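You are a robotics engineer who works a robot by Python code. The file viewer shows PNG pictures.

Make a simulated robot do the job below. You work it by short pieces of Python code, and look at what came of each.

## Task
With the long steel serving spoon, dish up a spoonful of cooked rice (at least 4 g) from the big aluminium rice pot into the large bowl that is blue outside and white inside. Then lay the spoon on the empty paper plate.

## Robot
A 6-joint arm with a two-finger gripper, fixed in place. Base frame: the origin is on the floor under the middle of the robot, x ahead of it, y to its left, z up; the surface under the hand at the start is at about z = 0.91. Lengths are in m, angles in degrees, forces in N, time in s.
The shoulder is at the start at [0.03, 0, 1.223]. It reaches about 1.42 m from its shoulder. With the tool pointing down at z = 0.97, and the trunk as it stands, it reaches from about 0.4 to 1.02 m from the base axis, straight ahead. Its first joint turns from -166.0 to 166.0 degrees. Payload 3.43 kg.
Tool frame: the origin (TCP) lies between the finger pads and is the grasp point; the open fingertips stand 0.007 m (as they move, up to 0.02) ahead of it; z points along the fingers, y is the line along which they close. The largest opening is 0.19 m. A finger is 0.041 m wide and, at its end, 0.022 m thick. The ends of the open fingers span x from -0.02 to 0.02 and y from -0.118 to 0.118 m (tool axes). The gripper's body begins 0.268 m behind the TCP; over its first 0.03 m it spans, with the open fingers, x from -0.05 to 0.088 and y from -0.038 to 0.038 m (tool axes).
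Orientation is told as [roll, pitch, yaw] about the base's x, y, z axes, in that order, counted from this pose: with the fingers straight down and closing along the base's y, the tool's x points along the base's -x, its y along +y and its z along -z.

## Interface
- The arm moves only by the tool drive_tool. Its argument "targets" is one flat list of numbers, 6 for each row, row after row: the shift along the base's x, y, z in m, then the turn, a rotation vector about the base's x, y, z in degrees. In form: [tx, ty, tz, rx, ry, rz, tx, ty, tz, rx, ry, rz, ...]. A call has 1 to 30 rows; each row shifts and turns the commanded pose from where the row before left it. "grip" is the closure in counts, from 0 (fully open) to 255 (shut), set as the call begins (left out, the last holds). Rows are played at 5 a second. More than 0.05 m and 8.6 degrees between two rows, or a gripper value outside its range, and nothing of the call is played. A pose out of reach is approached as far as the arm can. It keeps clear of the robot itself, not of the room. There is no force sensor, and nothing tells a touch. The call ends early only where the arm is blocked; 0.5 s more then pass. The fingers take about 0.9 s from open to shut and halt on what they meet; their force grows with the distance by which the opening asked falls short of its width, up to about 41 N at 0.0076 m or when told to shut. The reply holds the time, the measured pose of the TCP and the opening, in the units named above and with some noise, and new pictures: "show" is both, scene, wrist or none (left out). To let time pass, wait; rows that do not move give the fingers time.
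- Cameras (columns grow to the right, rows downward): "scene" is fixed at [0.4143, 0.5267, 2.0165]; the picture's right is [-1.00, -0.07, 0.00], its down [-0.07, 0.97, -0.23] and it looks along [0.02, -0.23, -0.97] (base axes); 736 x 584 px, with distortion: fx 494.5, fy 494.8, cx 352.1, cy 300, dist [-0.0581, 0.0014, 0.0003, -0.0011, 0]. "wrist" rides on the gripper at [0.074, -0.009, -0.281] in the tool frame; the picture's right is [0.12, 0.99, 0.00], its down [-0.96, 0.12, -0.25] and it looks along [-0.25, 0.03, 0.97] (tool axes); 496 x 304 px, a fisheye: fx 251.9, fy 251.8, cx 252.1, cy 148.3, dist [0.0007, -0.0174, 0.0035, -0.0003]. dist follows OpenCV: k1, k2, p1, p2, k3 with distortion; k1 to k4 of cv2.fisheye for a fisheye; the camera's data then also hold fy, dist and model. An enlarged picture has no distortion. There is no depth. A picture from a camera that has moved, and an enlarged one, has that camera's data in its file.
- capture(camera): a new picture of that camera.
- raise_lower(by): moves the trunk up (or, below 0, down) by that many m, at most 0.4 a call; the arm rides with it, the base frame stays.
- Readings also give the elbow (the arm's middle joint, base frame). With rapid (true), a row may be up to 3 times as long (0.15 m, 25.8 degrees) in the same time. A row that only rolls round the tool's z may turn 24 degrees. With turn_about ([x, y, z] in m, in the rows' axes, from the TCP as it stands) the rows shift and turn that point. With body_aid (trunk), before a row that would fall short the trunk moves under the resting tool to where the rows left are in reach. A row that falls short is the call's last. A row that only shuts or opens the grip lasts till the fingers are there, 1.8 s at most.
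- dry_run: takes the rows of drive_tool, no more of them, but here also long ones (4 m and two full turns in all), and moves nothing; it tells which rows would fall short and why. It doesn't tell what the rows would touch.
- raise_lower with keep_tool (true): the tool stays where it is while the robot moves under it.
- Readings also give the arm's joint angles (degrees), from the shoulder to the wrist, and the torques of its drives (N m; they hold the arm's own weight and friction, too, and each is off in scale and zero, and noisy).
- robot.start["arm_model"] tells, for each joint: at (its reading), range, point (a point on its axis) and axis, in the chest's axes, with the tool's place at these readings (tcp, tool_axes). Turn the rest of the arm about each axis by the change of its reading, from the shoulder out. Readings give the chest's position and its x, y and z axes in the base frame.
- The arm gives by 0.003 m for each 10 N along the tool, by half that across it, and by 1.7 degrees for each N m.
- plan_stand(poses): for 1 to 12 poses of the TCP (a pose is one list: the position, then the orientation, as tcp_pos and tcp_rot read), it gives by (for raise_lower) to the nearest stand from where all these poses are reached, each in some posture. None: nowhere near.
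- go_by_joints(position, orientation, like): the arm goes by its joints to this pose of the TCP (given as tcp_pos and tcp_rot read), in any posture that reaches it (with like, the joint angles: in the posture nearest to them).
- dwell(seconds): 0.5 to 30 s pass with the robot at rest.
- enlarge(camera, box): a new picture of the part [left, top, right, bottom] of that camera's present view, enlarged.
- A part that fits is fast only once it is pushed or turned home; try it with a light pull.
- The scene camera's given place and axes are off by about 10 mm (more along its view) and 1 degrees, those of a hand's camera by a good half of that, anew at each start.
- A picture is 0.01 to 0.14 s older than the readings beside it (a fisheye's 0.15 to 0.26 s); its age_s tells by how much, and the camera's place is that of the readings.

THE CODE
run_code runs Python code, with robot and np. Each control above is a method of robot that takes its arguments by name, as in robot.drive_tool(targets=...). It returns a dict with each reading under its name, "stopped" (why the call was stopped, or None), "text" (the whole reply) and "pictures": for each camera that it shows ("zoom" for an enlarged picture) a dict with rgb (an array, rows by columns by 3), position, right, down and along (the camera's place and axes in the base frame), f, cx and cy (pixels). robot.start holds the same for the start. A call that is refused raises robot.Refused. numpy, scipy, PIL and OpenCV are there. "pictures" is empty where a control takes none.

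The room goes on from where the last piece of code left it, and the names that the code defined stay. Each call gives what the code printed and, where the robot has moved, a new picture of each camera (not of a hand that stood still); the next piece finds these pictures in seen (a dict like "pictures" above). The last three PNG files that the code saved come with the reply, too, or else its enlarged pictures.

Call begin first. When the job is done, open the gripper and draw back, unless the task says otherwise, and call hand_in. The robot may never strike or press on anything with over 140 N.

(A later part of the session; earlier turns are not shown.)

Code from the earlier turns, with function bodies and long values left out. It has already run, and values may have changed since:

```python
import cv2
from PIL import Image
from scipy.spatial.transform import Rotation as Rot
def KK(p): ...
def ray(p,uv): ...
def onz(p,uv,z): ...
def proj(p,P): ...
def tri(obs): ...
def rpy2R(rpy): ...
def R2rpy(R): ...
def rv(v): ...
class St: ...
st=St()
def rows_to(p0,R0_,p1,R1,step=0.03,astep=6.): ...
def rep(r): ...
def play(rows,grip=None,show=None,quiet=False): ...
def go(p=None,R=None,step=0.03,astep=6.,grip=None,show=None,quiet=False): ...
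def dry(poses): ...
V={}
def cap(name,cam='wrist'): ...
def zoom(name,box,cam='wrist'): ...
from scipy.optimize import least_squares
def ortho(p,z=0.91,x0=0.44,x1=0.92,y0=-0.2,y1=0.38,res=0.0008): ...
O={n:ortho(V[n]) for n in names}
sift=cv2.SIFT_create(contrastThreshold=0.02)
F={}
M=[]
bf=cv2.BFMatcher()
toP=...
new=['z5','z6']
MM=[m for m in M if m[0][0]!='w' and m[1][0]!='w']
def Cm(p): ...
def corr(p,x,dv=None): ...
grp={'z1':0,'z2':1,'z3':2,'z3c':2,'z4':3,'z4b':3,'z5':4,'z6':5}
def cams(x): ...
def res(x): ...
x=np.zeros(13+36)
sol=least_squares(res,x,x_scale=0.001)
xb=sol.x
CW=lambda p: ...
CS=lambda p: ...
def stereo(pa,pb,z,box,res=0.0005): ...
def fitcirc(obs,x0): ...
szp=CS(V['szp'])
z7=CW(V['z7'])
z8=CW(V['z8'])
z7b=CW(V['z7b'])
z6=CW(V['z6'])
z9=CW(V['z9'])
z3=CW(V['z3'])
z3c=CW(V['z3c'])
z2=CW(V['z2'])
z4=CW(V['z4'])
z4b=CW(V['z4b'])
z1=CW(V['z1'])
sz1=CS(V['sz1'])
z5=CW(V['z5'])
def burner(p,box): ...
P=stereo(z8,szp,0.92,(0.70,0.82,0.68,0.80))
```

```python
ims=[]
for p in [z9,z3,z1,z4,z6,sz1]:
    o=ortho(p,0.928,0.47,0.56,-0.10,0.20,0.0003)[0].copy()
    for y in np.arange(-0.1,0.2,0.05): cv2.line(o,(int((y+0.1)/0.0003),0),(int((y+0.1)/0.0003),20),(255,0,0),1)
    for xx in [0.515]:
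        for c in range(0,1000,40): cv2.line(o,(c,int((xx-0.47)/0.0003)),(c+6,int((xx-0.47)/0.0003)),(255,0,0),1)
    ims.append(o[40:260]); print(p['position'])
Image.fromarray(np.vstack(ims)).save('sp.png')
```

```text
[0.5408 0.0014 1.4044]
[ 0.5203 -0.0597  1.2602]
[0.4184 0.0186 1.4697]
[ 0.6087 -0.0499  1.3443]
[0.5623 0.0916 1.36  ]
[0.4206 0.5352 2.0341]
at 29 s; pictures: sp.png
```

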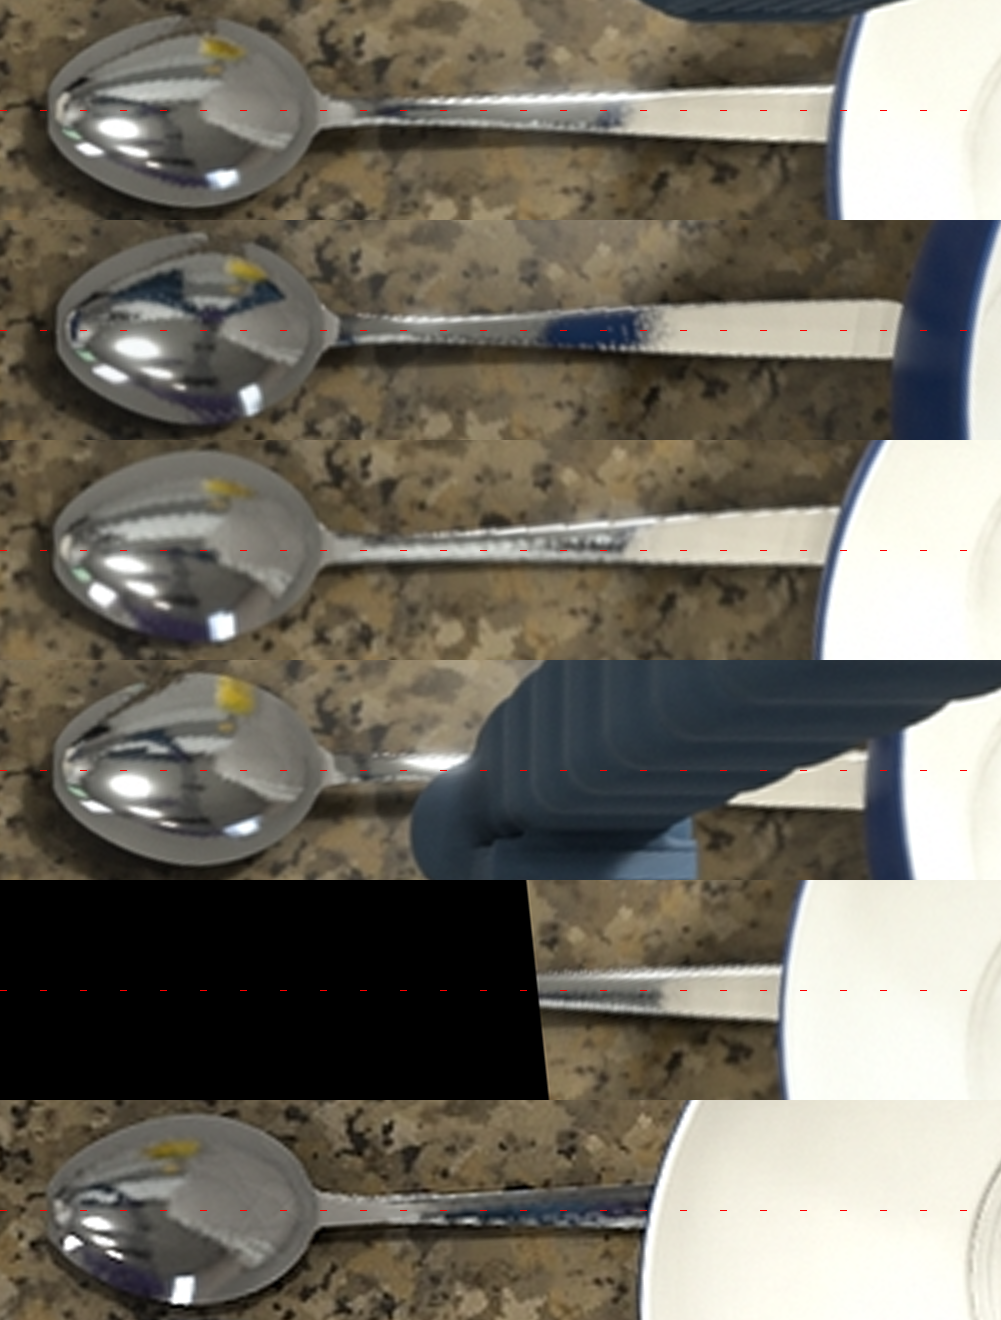

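```python
Rv=rv([75,0,0])@rpy2R([0,0,90])
dry([([0.50,0.20,1.25],rpy2R([0,0,90])),([0.48,0.55,1.33],Rv)])
go([0.50,0.20,1.25],rpy2R([0,0,90]),quiet=True,grip=235)
r=go([0.48,0.55,1.33],Rv,astep=7)
r=robot.dwell(seconds=0.5);rep(r)
s=CS(cap('s2','scene'));uv=proj(s,r['tcp_pos']);print(uv)
p=CS(zoom('sf',[uv[0]-50,uv[1]-50,uv[0]+50,uv[1]+30],'scene'))
im=p['rgb'].copy();Rm=rpy2R(r['tcp_rot']);pm=np.array(r['tcp_pos'])
for z in [-0.02,-0.01,0,0.01,0.02]:
    for xx,c in [(-0.02,(255,0,0)),(0,(255,255,0))]:
        u=proj(p,pm+Rm@[xx,0,z]);cv2.circle(im,(int(u[0]),int(u[1])),2,c,-1)
Image.fromarray(im).save('f.png')
```

```text
every row is in reach
t 34.0 tcp [0.4786, 0.5514, 1.3315] [-0.1, -74.9, 90.4] open 0.0149 stopped None 
  J [-18.5, 14.4, 0.0, 129.8, 95.9, 67.1, -143.1] T [-0.01, -25.66, -0.18, -10.89, 0.64, 1.21, 0.04] elbow [0.2059, 0.0603, 1.7639]
t 34.5 tcp [0.4784, 0.5513, 1.331] [0.2, -75.2, 89.9] open 0.0149 stopped None 
  J [-18.4, 14.5, 0.0, 130.0, 96.2, 67.4, -143.4] T [-0.2, -26.32, 0.18, -10.17, 0.93, 1.29, -0.06] elbow [0.2065, 0.0583, 1.7617]
[306.5235 422.9147]
at 35 s; pictures: scene, wrist, f.png
```

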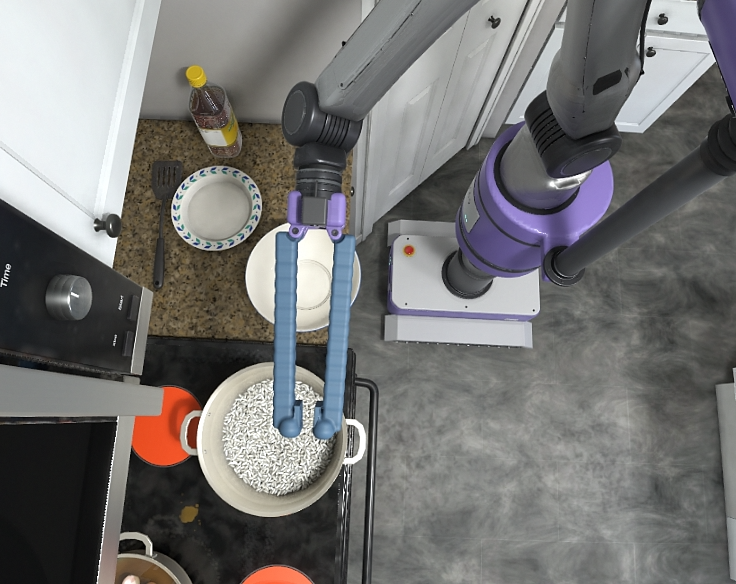

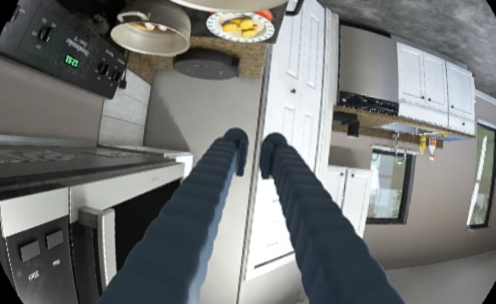

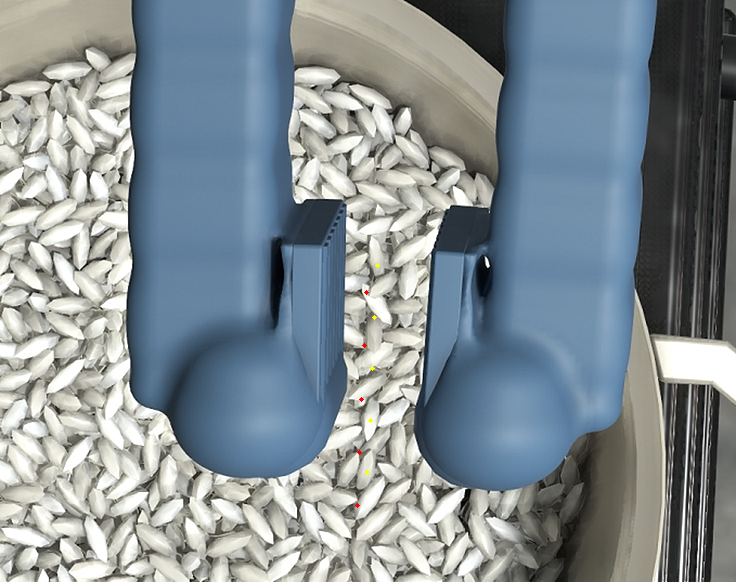

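```python
cap('wmw')
go([0.50,0.20,1.25],rpy2R([0,0,90]),astep=7,quiet=True)
go([0.45,0.03,1.12],rpy2R([0,0,0]),astep=8,quiet=True)
dry([([0.41,0.03,0.97],rpy2R([0,-8,0]))])
```

```text
would fall short: row 1 (row 1: joint 3 at its end (1 is at the shoulder); short by 0.031 m and 2.0 degrees; the last pose is in reach with the trunk moved by -0.1 m; with body_aid the robot looks for a place from which the rows are in reach)
at 41 s; pictures: scene, wrist
```

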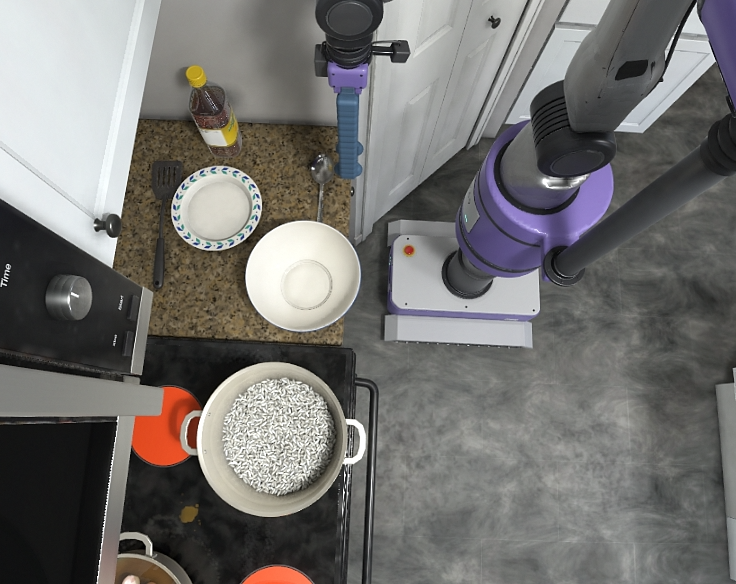

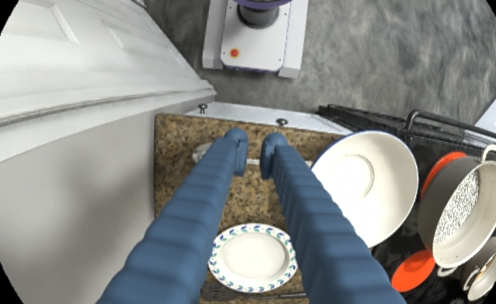

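```python
dry([([0.43,0.025,0.97],rpy2R([0,0,0]))])
go([0.43,0.025,0.97],rpy2R([0,0,0]),step=0.025,grip=60)
robot.dwell(seconds=0.5)
cap('w10');p=CW(V['w10']);uv=proj(p,[0.515,0.07,0.92]);print(uv)
z10=CW(zoom('z10',[uv[0]-90,uv[1]-70,uv[0]+70,uv[1]+70]))
ims=[]
for p in [z10,z9,z3]:
    o=ortho(p,0.92,0.49,0.54,-0.03,0.18,0.0002)[0].copy()
    for y in np.arange(0,0.18,0.02): cv2.line(o,(int((y+0.03)/0.0002),0),(int((y+0.03)/0.0002),20),(255,0,0),1)
    for c in range(0,1050,50): cv2.line(o,(c,125),(c+6,125),(255,0,0),1)
    ims.append(o[:250]); print(p['position'])
Image.fromarray(np.vstack(ims)).save('sp.png')
```

```text
every row is in reach
t 42.5 tcp [0.4282, 0.0238, 0.9718] [0.3, -0.3, 0.1] open 0.1452 stopped None 
  J [-3.2, 14.2, 0.0, 142.2, 0.5, 23.5, 2.7] T [1.03, -23.36, 0.12, -6.01, -0.03, -0.2, -0.18] elbow [0.2149, 0.0112, 1.7647]
[276.9486 205.265 ]
[0.3478 0.0109 1.2548]
[0.5408 0.0014 1.4044]
[ 0.5203 -0.0597  1.2602]
at 43 s; pictures: scene, wrist, sp.png
```

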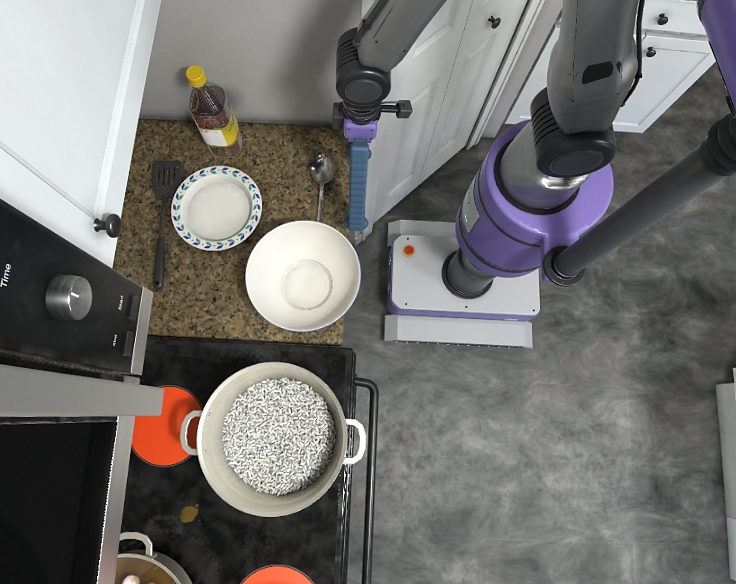

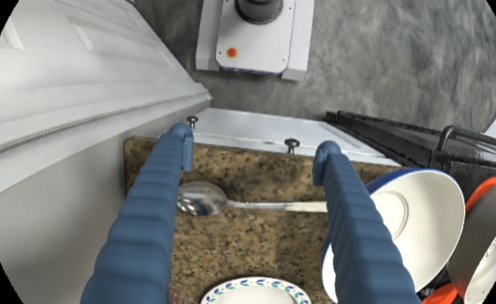

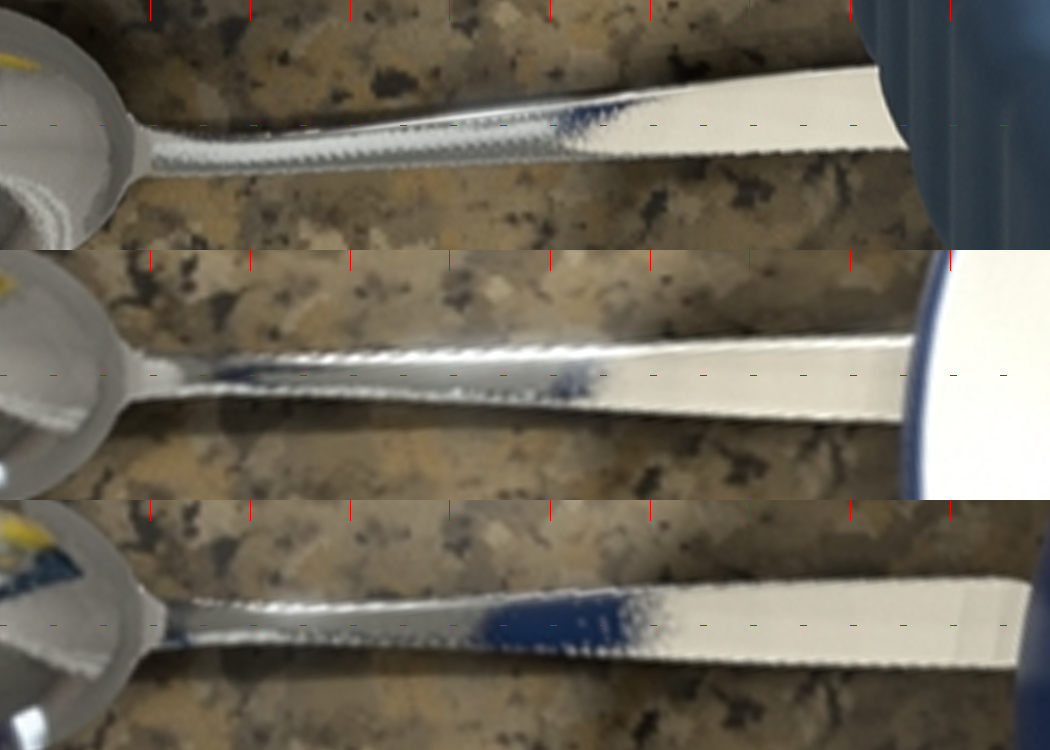

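```python
def meas(n=3):
    P=[];Q=[];T=[]
    for i in range(n):
        r=robot.dwell(seconds=0.5);P.append(r['tcp_pos']);Q.append(rpy2R(r['tcp_rot']));T.append(r['joint torques'])
    st.last=r
    return np.mean(P,0),Rot.from_matrix(Q).mean().as_matrix(),np.mean(T,0),r['opening']
go([0.47,0.03,1.04],rpy2R([0,0,0]),grip=205,quiet=True)
Rg=rv([-10,0,0])@rpy2R([0,0,90])
go([0.516,0.05,1.04],rpy2R([0,0,90]),astep=8,quiet=True)
go([0.516,0.06,0.99],Rg,step=0.02,astep=4,quiet=True)
go([0.516,0.06,0.96],Rg,step=0.01)
pm,Rm,T,op=meas();print(pm,R2rpy(Rm),T,op)
cap('w11');p=CW(zoom('z11',[180,60,330,230]))
print(proj(p,pm),proj(p,[[0.515,0.06,0.9255],[pm[0],0.06,0.9255]]))
zoom('sz',[270,140,370,240],'scene')
```

```text
t 49.7 tcp [0.5139, 0.0598, 0.9631] [0.0, 9.9, 89.7] open 0.0367 stopped None 
  J [-15.1, 22.6, 0.0, 129.7, -18.3, 31.7, -58.7] T [0.51, -30.03, 0.18, -7.73, -0.22, 0.0, -0.08] elbow [0.2806, 0.0681, 1.7298]
[0.5139 0.0596 0.963 ] [ 0.   9.8 89.7] [  0.4567 -30.4633   0.4333  -7.62    -0.0467   0.09    -0.18  ] 0.0367
[238.9633 278.1758] [[234.8622 270.5978]
 [237.0554 270.8448]]
at 51 s; pictures: scene, wrist, 087_zoom.png, 088_zoom.png
```

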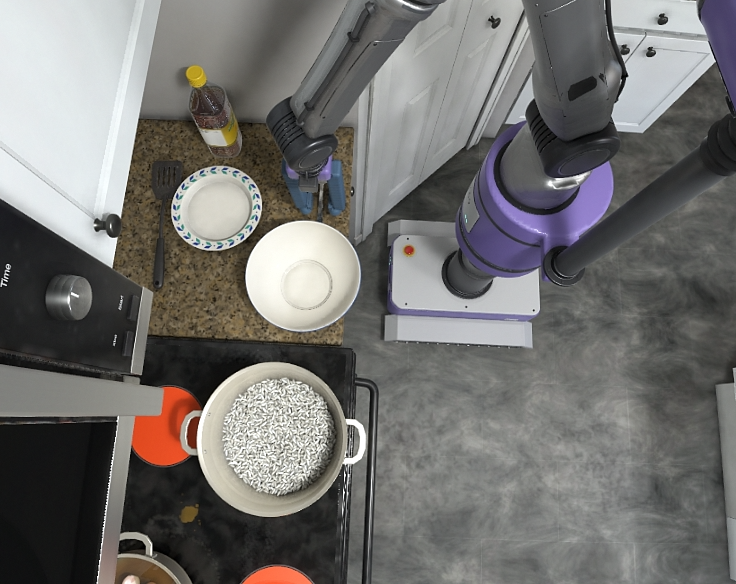

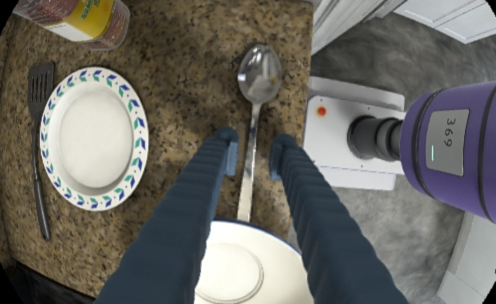

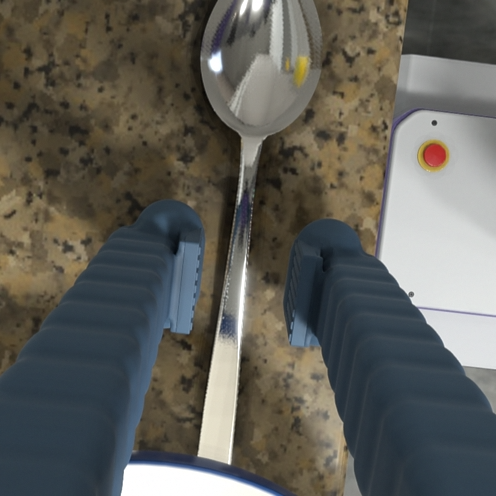

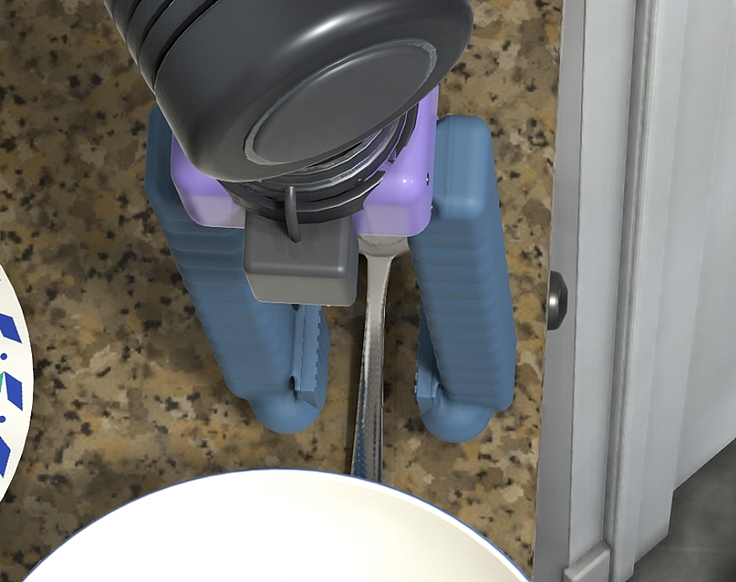

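```python
go([0.518,0.06,0.942],Rg,step=0.006,quiet=True)
pm,Rm,T,op=meas();print(st.p,pm,R2rpy(Rm),T,op)
for z in [0.938,0.936,0.934,0.9325,0.931]:
    go([0.518,0.06,z],Rg,quiet=True)
    pm,Rm,T,op=meas();print(z,pm,round(pm[2]-z,4),R2rpy(Rm),T[[1,3,5]],op)
    if T[1]>-26: break
p=CW(zoom('z12',[180,60,330,230]))
```

```text
[0.518 0.06  0.942] [0.5147 0.0605 0.942 ] [ 0.   9.8 89.7] [  0.21   -31.8733  -0.2567  -6.95    -0.07     0.1467  -0.2167] 0.0367
0.938 [0.5142 0.059  0.9399] 0.0019 [ 0.   9.8 89.7] [-31.76    -7.5167   0.1733] 0.0367
0.936 [0.5149 0.0594 0.9379] 0.0019 [ 0.   9.8 89.7] [-31.9167  -7.3733   0.0667] 0.0367
0.934 [0.5147 0.0595 0.9363] 0.0023 [ 0.   9.8 89.7] [-32.6067  -6.6      0.05  ] 0.0367
0.9325 [0.5151 0.059  0.9339] 0.0014 [ 0.   9.8 89.7] [-31.84  -7.12   0.07] 0.0367
0.931 [0.5155 0.0586 0.932 ] 0.001 [ 0.   9.8 89.7] [-32.52    -6.92     0.0333] 0.0367
at 64 s; pictures: scene, wrist, 114_zoom.png
```

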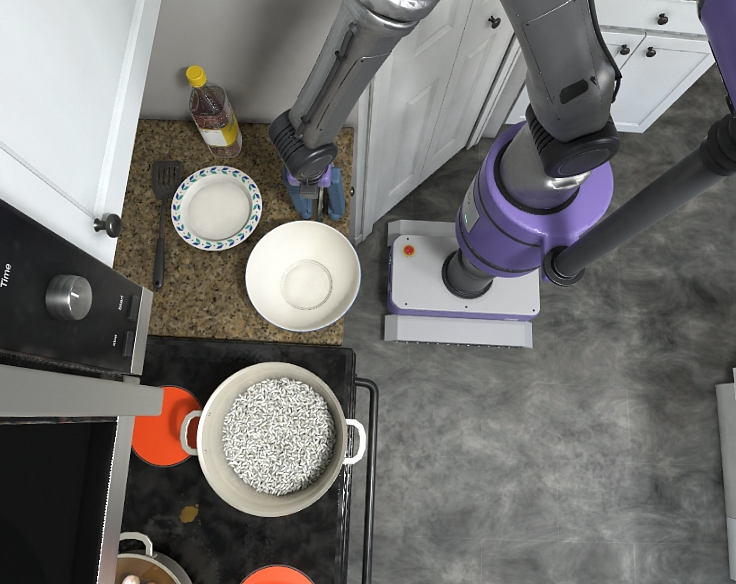

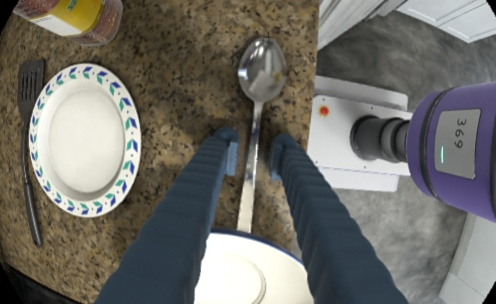

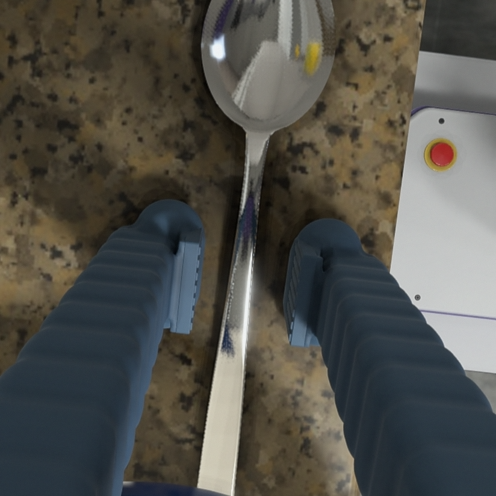

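```python
for z in [0.930,0.929,0.928,0.927,0.926,0.925]:
    go([0.518,0.06,z],Rg,quiet=True)
    pm,Rm,T,op=meas();print(z,pm,round(pm[2]-z,4),R2rpy(Rm),T[[1,3,5]],op)
    if T[1]>-29 or pm[2]-z>0.0035: break
```

```text
0.93 [0.516  0.0595 0.9314] 0.0014 [ 0.   9.8 89.7] [-32.0733  -6.5367   0.1833] 0.0367
0.929 [0.516  0.0595 0.9313] 0.0023 [ 0.   9.8 89.7] [-30.29  -4.99   0.41] 0.0367
0.928 [0.516  0.0595 0.9313] 0.0033 [ 0.   9.6 89.8] [-29.42    -4.6333   0.2033] 0.0367
0.927 [0.516  0.0594 0.9312] 0.0042 [ 0.   9.6 89.8] [-27.9733  -4.42     0.09  ] 0.0367
at 71 s; pictures: scene, wrist
```

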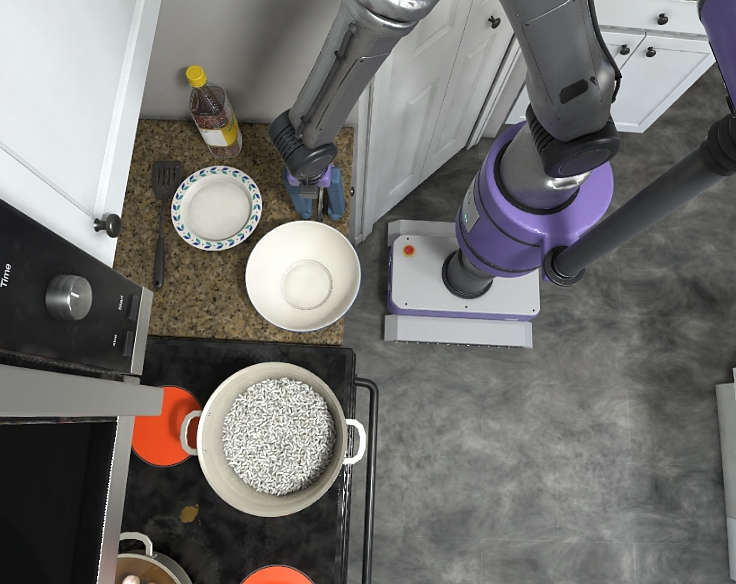

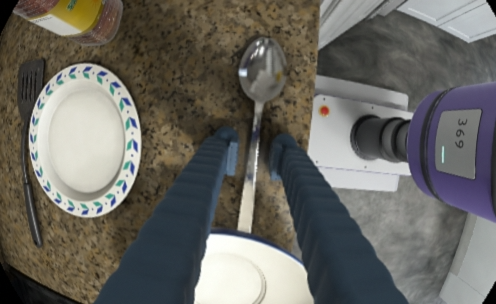

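```python
go([0.518,0.06,0.9308],Rg,quiet=True)
pm,Rm,T,op=meas(2);print(pm,R2rpy(Rm),T[[1,3,5]],op)
pre=CW(zoom('zpre',[200,20,320,140]))
go(grip=232,quiet=True);go(grip=255)
pg,Rgm,T,op=meas(2);print(pg,R2rpy(Rgm),T[[1,3,5]],op)
zoom('zg0',[200,20,320,140])
go([0.518,0.055,0.96],Rg,step=0.008)
pm,Rm,T,op=meas(2);print(pm,R2rpy(Rm),T[[1,3,5]],op)
zoom('zg1',[200,20,320,140]);zoom('zg2',[200,100,310,210])
```

```text
[0.5149 0.0586 0.9335] [ 0.   9.8 89.8] [-31.8    -7.355   0.11 ] 0.0367
t 74.0 tcp [0.5149, 0.0586, 0.9338] [0.1, 9.8, 89.8] open 0.0115 stopped None 
  J [-15.0, 25.6, 0.0, 130.5, -20.4, 28.1, -56.5] T [0.61, -32.29, 0.39, -6.45, -0.07, -0.01, -0.26] elbow [0.3099, 0.0748, 1.7198]
[0.5149 0.0586 0.9339] [ 0.15  9.85 89.9 ] [-32.095  -6.51    0.275] 0.0115
t 76.2 tcp [0.5144, 0.0536, 0.962] [0.0, 9.8, 89.9] open 0.0115 stopped None 
  J [-14.4, 22.5, 0.0, 129.7, -18.4, 31.6, -59.4] T [1.05, -32.55, 0.84, -7.89, -0.06, -0.21, -0.18] elbow [0.2833, 0.0641, 1.7315]
[0.5144 0.0537 0.9619] [ 0.1   9.75 89.9 ] [-31.45  -8.24   0.02] 0.0115
at 77 s; pictures: scene, wrist, 141_zoom.png, 145_zoom.png, 146_zoom.png
```

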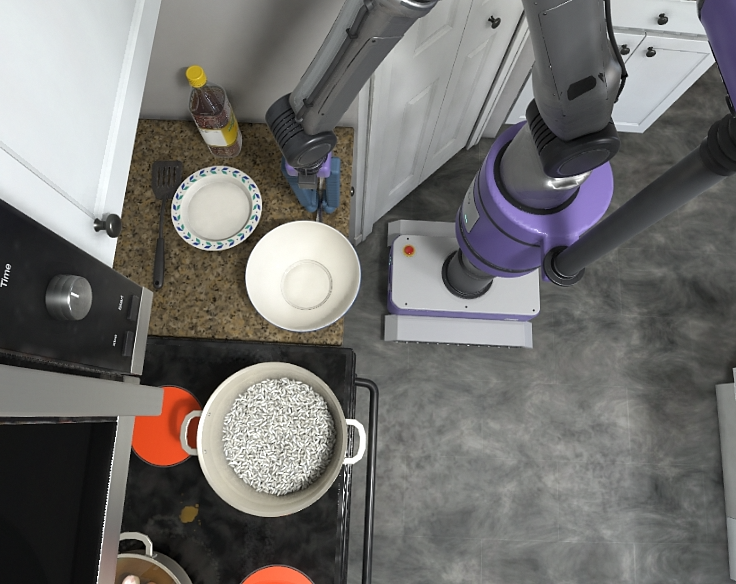

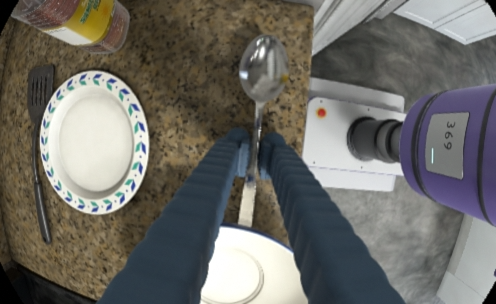

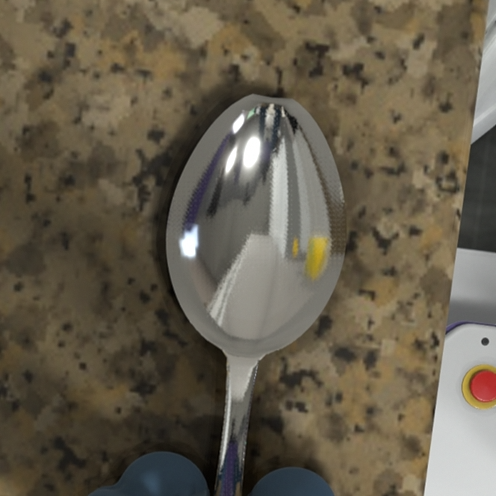

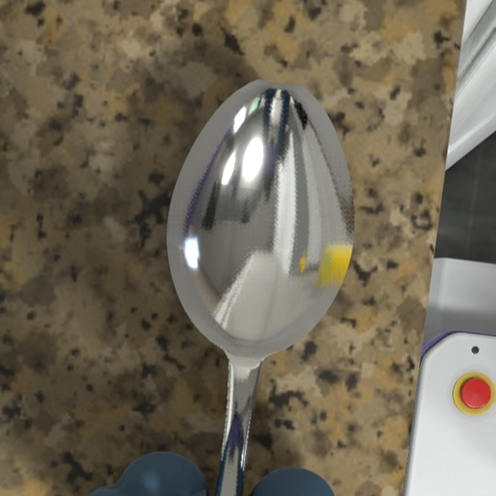

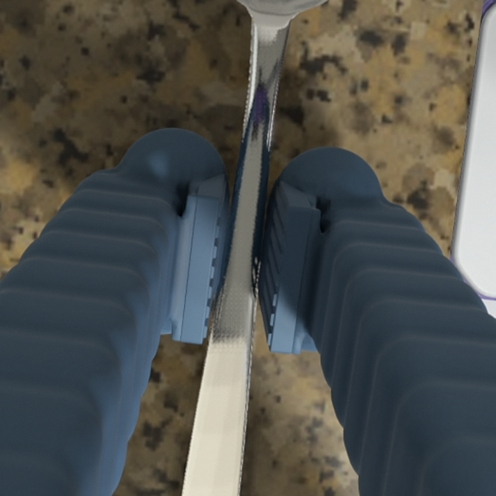

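```python
go([0.518,0.015,0.958],Rg,step=0.008)
pm,Rm,T,op=meas(2);print(pm,R2rpy(Rm),T[[1,3,5]],op)
zoom('zg3',[200,20,320,140]);zoom('zg4',[170,130,330,290])
s=cap('s3','scene')
a=V['s1']['rgb'].astype(float);b=s['rgb'].astype(float)
print(cv2.phaseCorrelate(a[235:340,240:370].mean(2),b[235:340,240:370].mean(2)))
zoom('sz_bowl2',[230,200,380,345],'scene')
```

```text
t 78.9 tcp [0.5156, 0.0139, 0.9604] [0.1, 9.8, 89.9] open 0.0115 stopped None 
  J [-10.0, 22.2, 0.0, 130.8, -19.6, 30.3, -62.6] T [0.09, -30.58, 0.29, -6.98, -0.14, 0.24, -0.32] elbow [0.2835, 0.0461, 1.7375]
[0.5155 0.014  0.9605] [ 0.1  9.9 89.9] [-30.85   -7.53    0.215] 0.0115
((0.5007636463020333, 0.004355650318025539), 0.9991738285478745)
at 80 s; pictures: scene, wrist, 151_zoom.png, 152_zoom.png, 154_zoom.png
```

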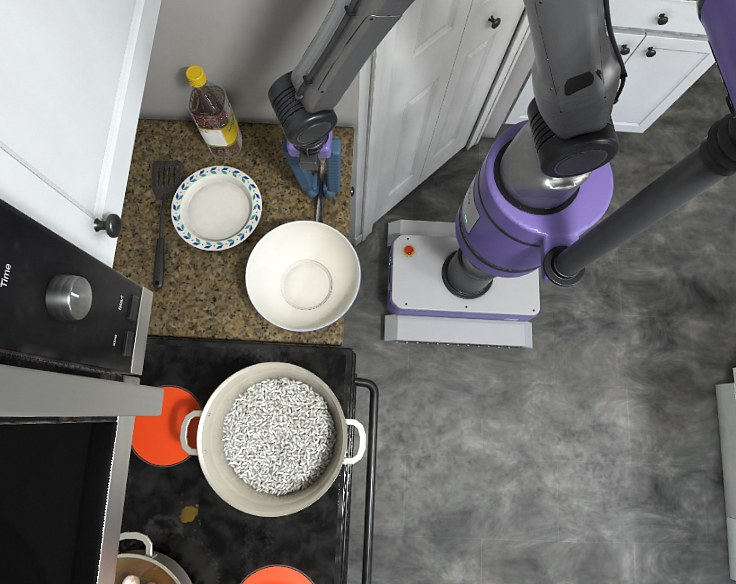

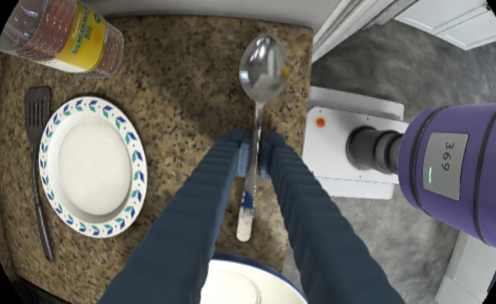

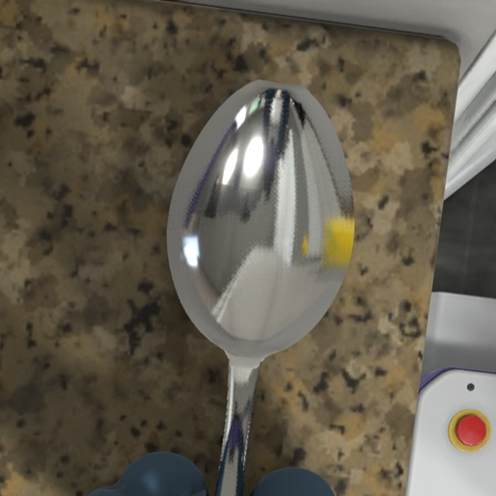

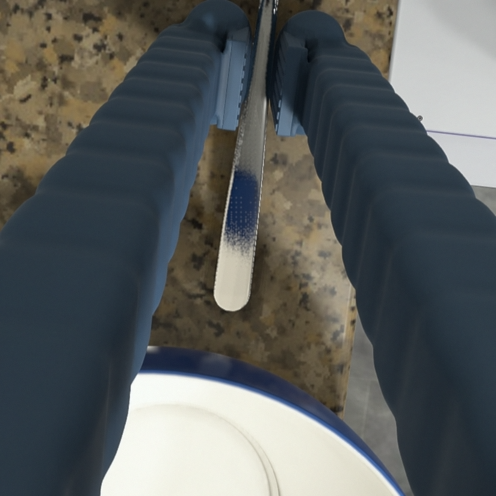

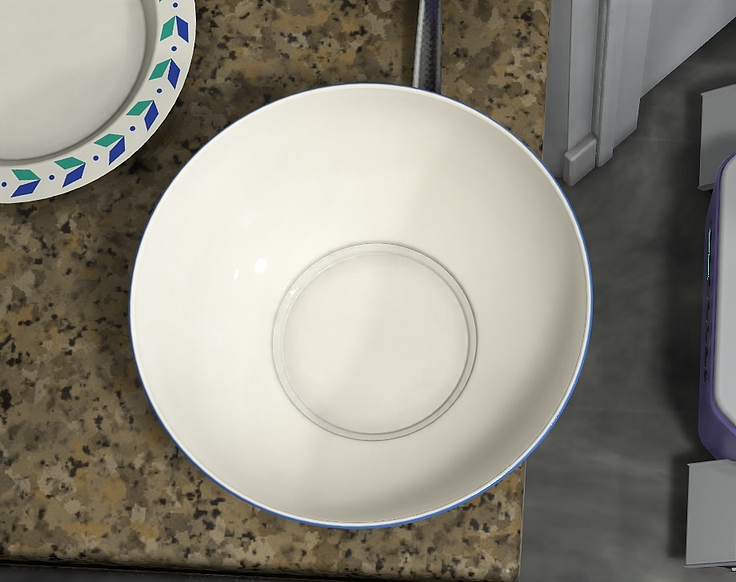

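```python
go([0.518,0.003,0.962],Rg,step=0.008,quiet=True)
go([0.518,0.003,1.06],Rg,step=0.02,quiet=True)
go([0.51,0.20,1.22],rpy2R([0,0,90]),quiet=True)
Rs=rv([75,0,0])@rpy2R([0,0,0])
dry([([0.50,0.22,1.22],rpy2R([0,0,0])),([0.45,0.55,1.30],Rs)])
go([0.48,0.22,1.22],rpy2R([0,0,0]),astep=7,quiet=True)
go([0.45,0.55,1.30],Rs,astep=6)
pm,Rm,T,op=meas(3);print(pm,R2rpy(Rm),op)
s=CS(cap('s4','scene'));uv=proj(s,pm);print(uv)
ps=CS(zoom('sside',[uv[0]-95,uv[1]-60,uv[0]+115,uv[1]+50],'scene'));side=(ps,pm,Rm)
zoom('zg5',[200,20,320,140])
```

```text
every row is in reach
t 90.5 tcp [0.4482, 0.5495, 1.3014] [74.9, 0.1, -0.3] open 0.0115 stopped None 
  J [-19.6, 14.8, 0.0, 135.5, 99.8, 67.1, -59.5] T [0.69, -26.18, 0.79, -8.41, 1.02, 1.77, -0.06] elbow [0.2075, 0.0649, 1.7641]
[0.448  0.5494 1.3013] [74.9  0.1 -0.2] 0.0115
[329.3368 422.2668]
at 92 s; pictures: scene, wrist, 166_zoom.png, 167_zoom.png
```

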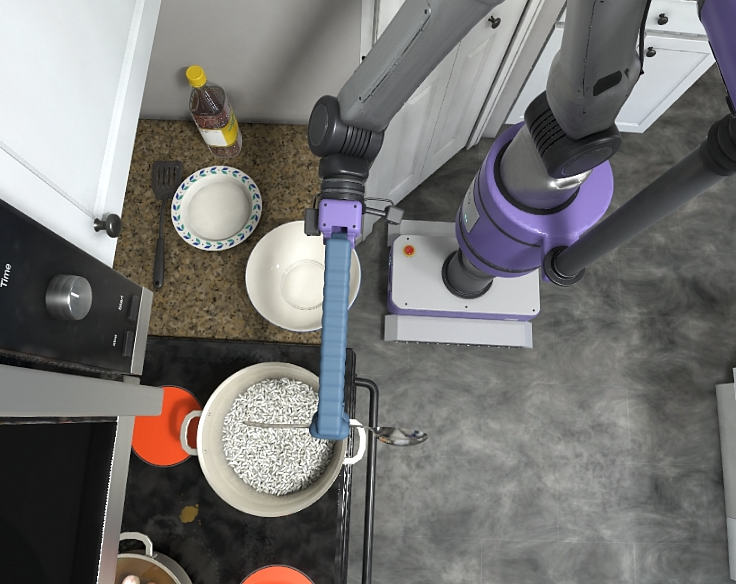

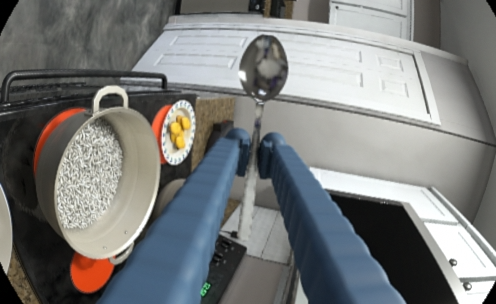

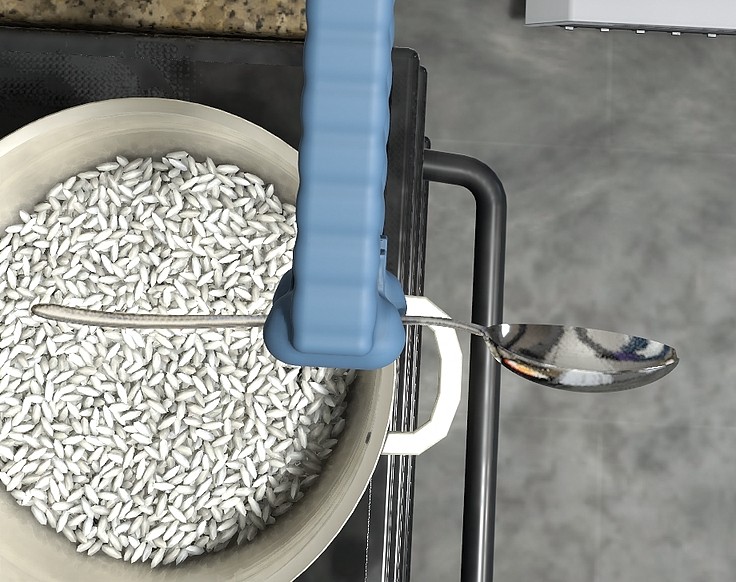

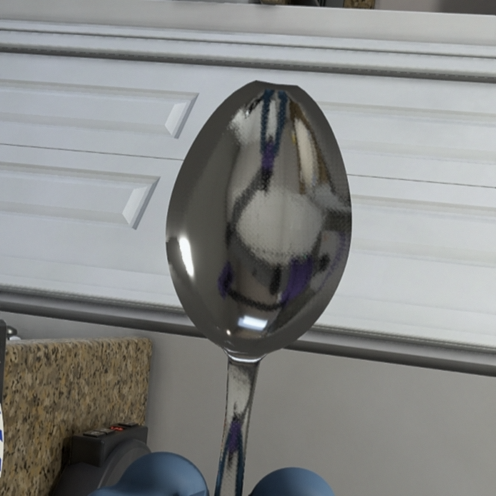

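```python
Rs=rv([89,0,0])@rpy2R([0,0,0])
dry([([0.46,0.55,1.33],Rs)])
go([0.46,0.55,1.33],Rs,astep=5)
pm,Rm,T,op=meas(3);print(pm,R2rpy(Rm),op)
s=CS(cap('s4','scene'));uv=proj(s,pm);print(uv)
ps=CS(zoom('sside',[uv[0]-20,uv[1]-40,uv[0]+115,uv[1]+40],'scene'));side=(ps,pm,Rm)
ps2=CS(zoom('sside2',[uv[0]-105,uv[1]-40,uv[0]+30,uv[1]+40],'scene'))
def toolortho(ps,pm,Rm,x0=-0.13,x1=0.16,z0=-0.04,z1=0.05,res=0.0002):
    X,Z=np.meshgrid(np.arange(x0,x1,res),np.arange(z0,z1,res))
    P=pm+np.stack([X.ravel(),0*X.ravel(),Z.ravel()],1)@Rm.T
    uv=proj(ps,P).reshape(X.shape+(2,)).astype(np.float32)
    return cv2.remap(np.ascontiguousarray(ps['rgb']),uv[...,0],uv[...,1],cv2.INTER_CUBIC)
o=toolortho(ps,pm,Rm);o2=toolortho(ps2,pm,Rm);o[:,:650]=o2[:,:650]
for xx in np.arange(-0.12,0.16,0.02):
    for zz in np.arange(-0.03,0.05,0.01): cv2.circle(o,(int(round((xx+0.13)/0.0002)),int(round((zz+0.04)/0.0002))),2,(255,0,0) if abs(zz)>1e-6 and abs(xx)>1e-6 else (255,255,0),-1)
Image.fromarray(o).save('side.png')
```

```text
every row is in reach
t 93.1 tcp [0.4573, 0.5485, 1.335] [89.2, 0.2, -0.1] open 0.0115 stopped None 
  J [-17.4, 22.5, 0.0, 137.9, 106.3, 83.5, -71.1] T [1.4, -31.08, 0.41, -5.71, 0.98, 2.13, -0.11] elbow [0.2778, 0.0784, 1.7327]
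[0.4587 0.5473 1.3349] [89.1  0.2 -0. ] 0.0115
[320.7562 420.7357]
at 95 s; pictures: scene, wrist, side.png
```

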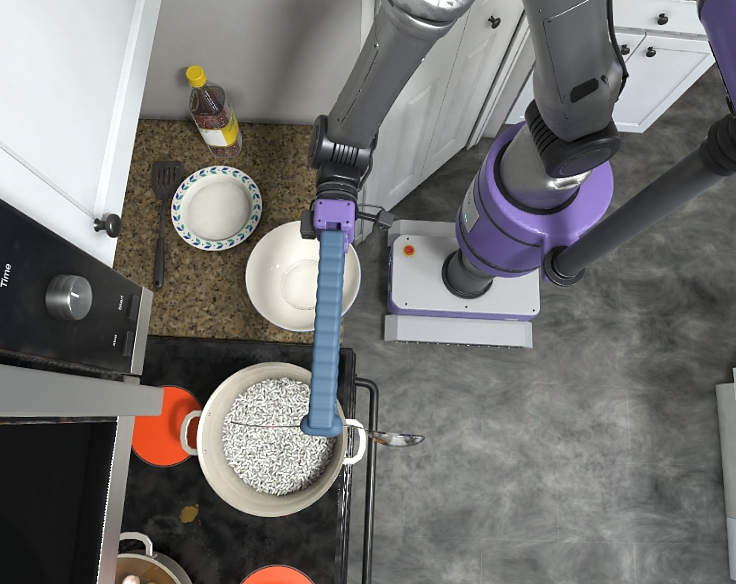

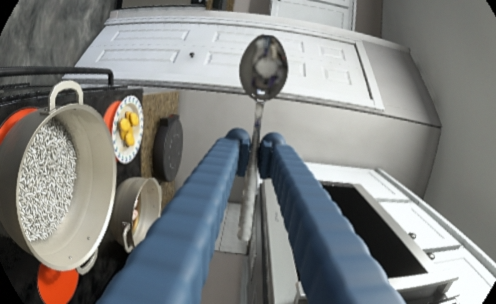

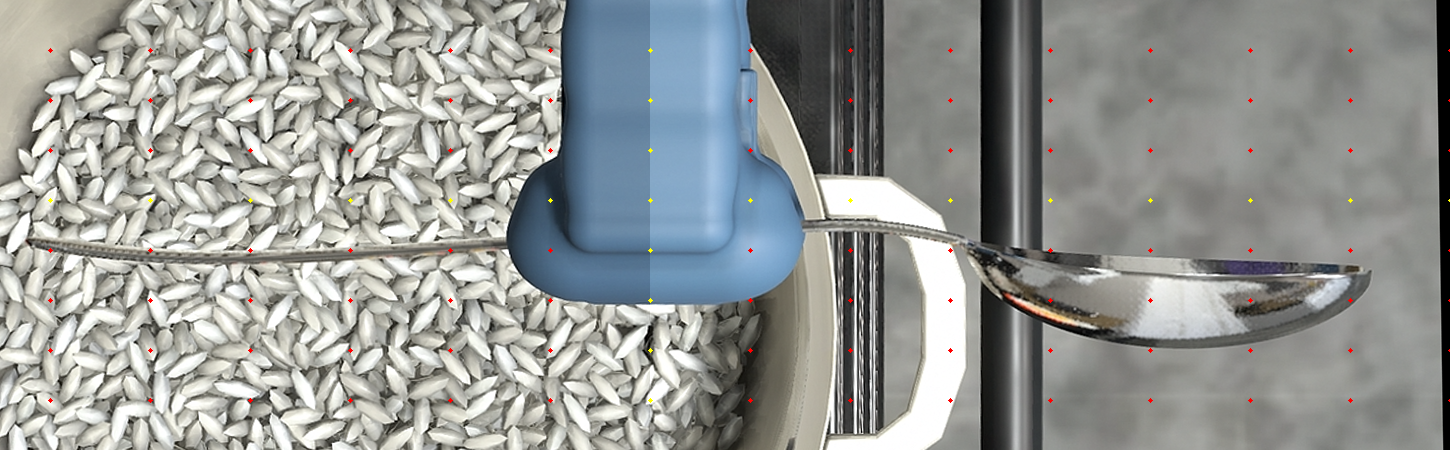

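```python
wm=CW(V['wmw']);wn=CW(cap('wmw2'));s=CS(V['s1'])
Image.fromarray(V['wmw']['rgb'][130:304,0:220]).resize((880,696),Image.BICUBIC).save('a.png')
Image.fromarray(V['s1']['rgb'][180:480,0:220]).resize((660,900),Image.BICUBIC).save('b.png')
Image.fromarray(V['wmw2']['rgb'][130:304,220:496]).resize((1104,696),Image.BICUBIC).save('c.png')
print(wm['position'],wn['position'])
```

```text
[0.49   0.2573 1.3271] [0.3784 0.2651 1.3278]
at 95 s; pictures: a.png, b.png, c.png
```

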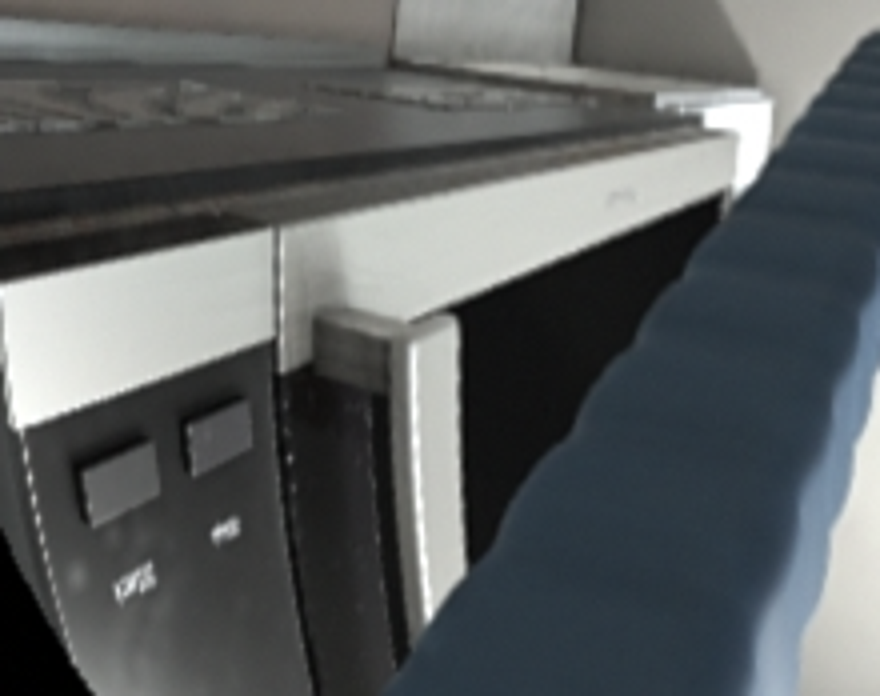

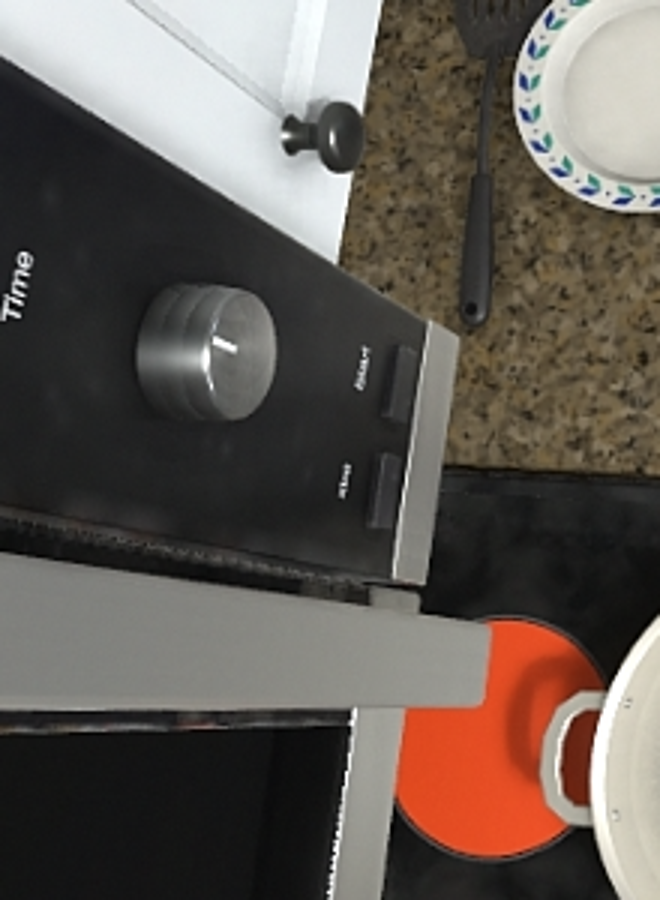

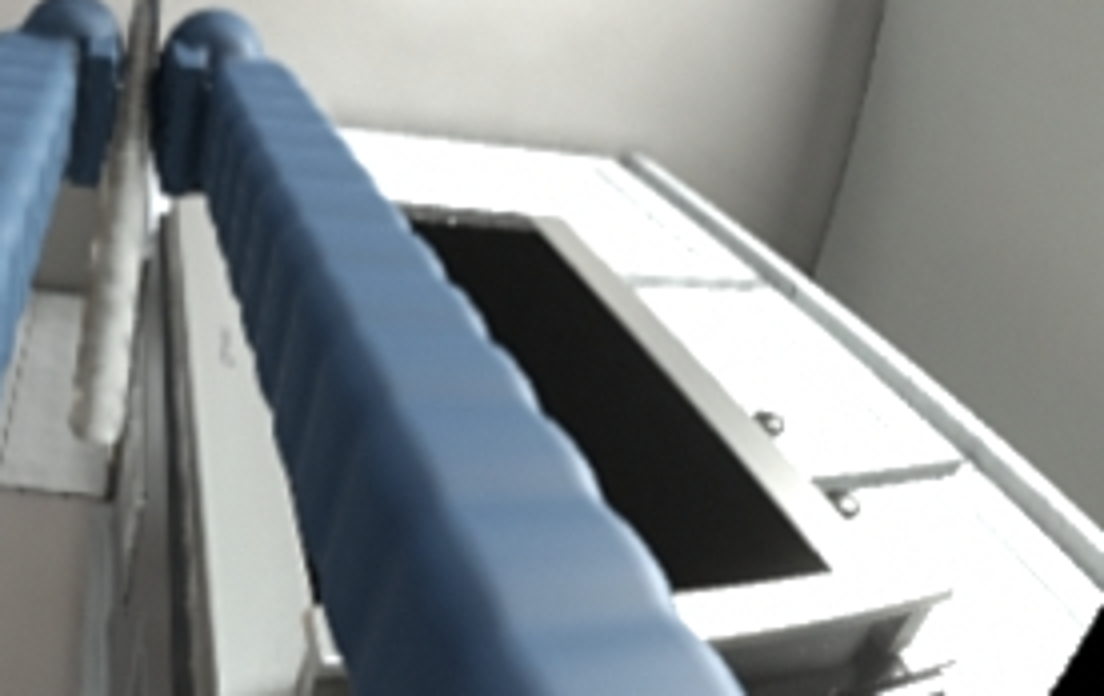

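```python
A=lambda u,v:(u/4,130+v/4);B=lambda u,v:(u/3,180+v/3)
print('corner',tri([(wm,A(2,287)),(s,B(460,337))]))
print('panel end',tri([(wm,A(274,228)),(s,B(425,585))]))
print('handle',tri([(wm,A(412,330)),(s,B(490,624))]))
print('cabinet edge at same z',onz(s,(135,140),1.39),onz(s,(121,226),1.45))
# spoon profile in the tool frame (x,z)
under=np.array([(-0.1245,0.009),(-0.10,0.0122),(-0.08,0.0127),(-0.05,0.0115),(-0.028,0.0097),(0.03,0.006),(0.05,0.007),(0.063,0.010),(0.07,0.019),(0.08,0.025),(0.09,0.028),(0.108,0.0298),(0.12,0.0285),(0.13,0.0258),(0.14,0.020),(0.144,0.0145)])
fing=np.array([(0.028,0.006),(0.024,0.016),(0.014,0.0205),(-0.014,0.0205),(-0.024,0.016),(-0.028,0.006)])
T3=lambda a:np.stack([a[:,0],0*a[:,0],a[:,1]],1)
TIP=np.array([0.144,0,0.014])
def Rsp(th,yaw=90,roll=0):
    # th: tool dipped so that the head goes down by th
    return rv([0,0,yaw-90])@rv([th,0,0])@rpy2R([0,0,90])@rv([roll,0,0])
for th in [0,10,15,20,30,40,50]:
    R=Rsp(th);U=T3(under)@R.T;Fg=T3(fing)@R.T;lo=U[:,2].min()
    print(th,'tip above low',round((R@TIP)[2]-lo,4),'finger',round(Fg[:,2].min()-lo,4),'end',(U[0]-R@TIP).round(3),'tcp z',round(-lo,4))
```

```text
corner (array([0.6901, 0.392 , 1.3945]), [0.0004, 0.0004])
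panel end (array([0.6906, 0.5017, 1.3939]), [0.0001, 0.0001])
handle (array([0.6491, 0.5181, 1.42  ]), [0.0014, 0.0014])
cabinet edge at same z [0.7536 0.1636 1.39  ] [0.7211 0.3201 1.45  ]
0 tip above low 0.0158 finger 0.0093 end [0.    0.268 0.005] tcp z 0.0298
10 tip above low 0.0101 finger 0.0263 end [0.    0.264 0.052] tcp z 0.0489
15 tip above low 0.0078 finger 0.0352 end [0.    0.258 0.074] tcp z 0.0586
20 tip above low 0.0063 finger 0.0447 end [0.    0.251 0.097] tcp z 0.0687
30 tip above low 0.0032 finger 0.0615 end [0.    0.23  0.139] tcp z 0.0873
40 tip above low 0.002 finger 0.0776 end [0.    0.202 0.176] tcp z 0.1053
50 tip above low 0.0008 finger 0.0914 end [0.    0.169 0.209] tcp z 0.1201
at 95 s; pictures: none, as the robot has not moved
```

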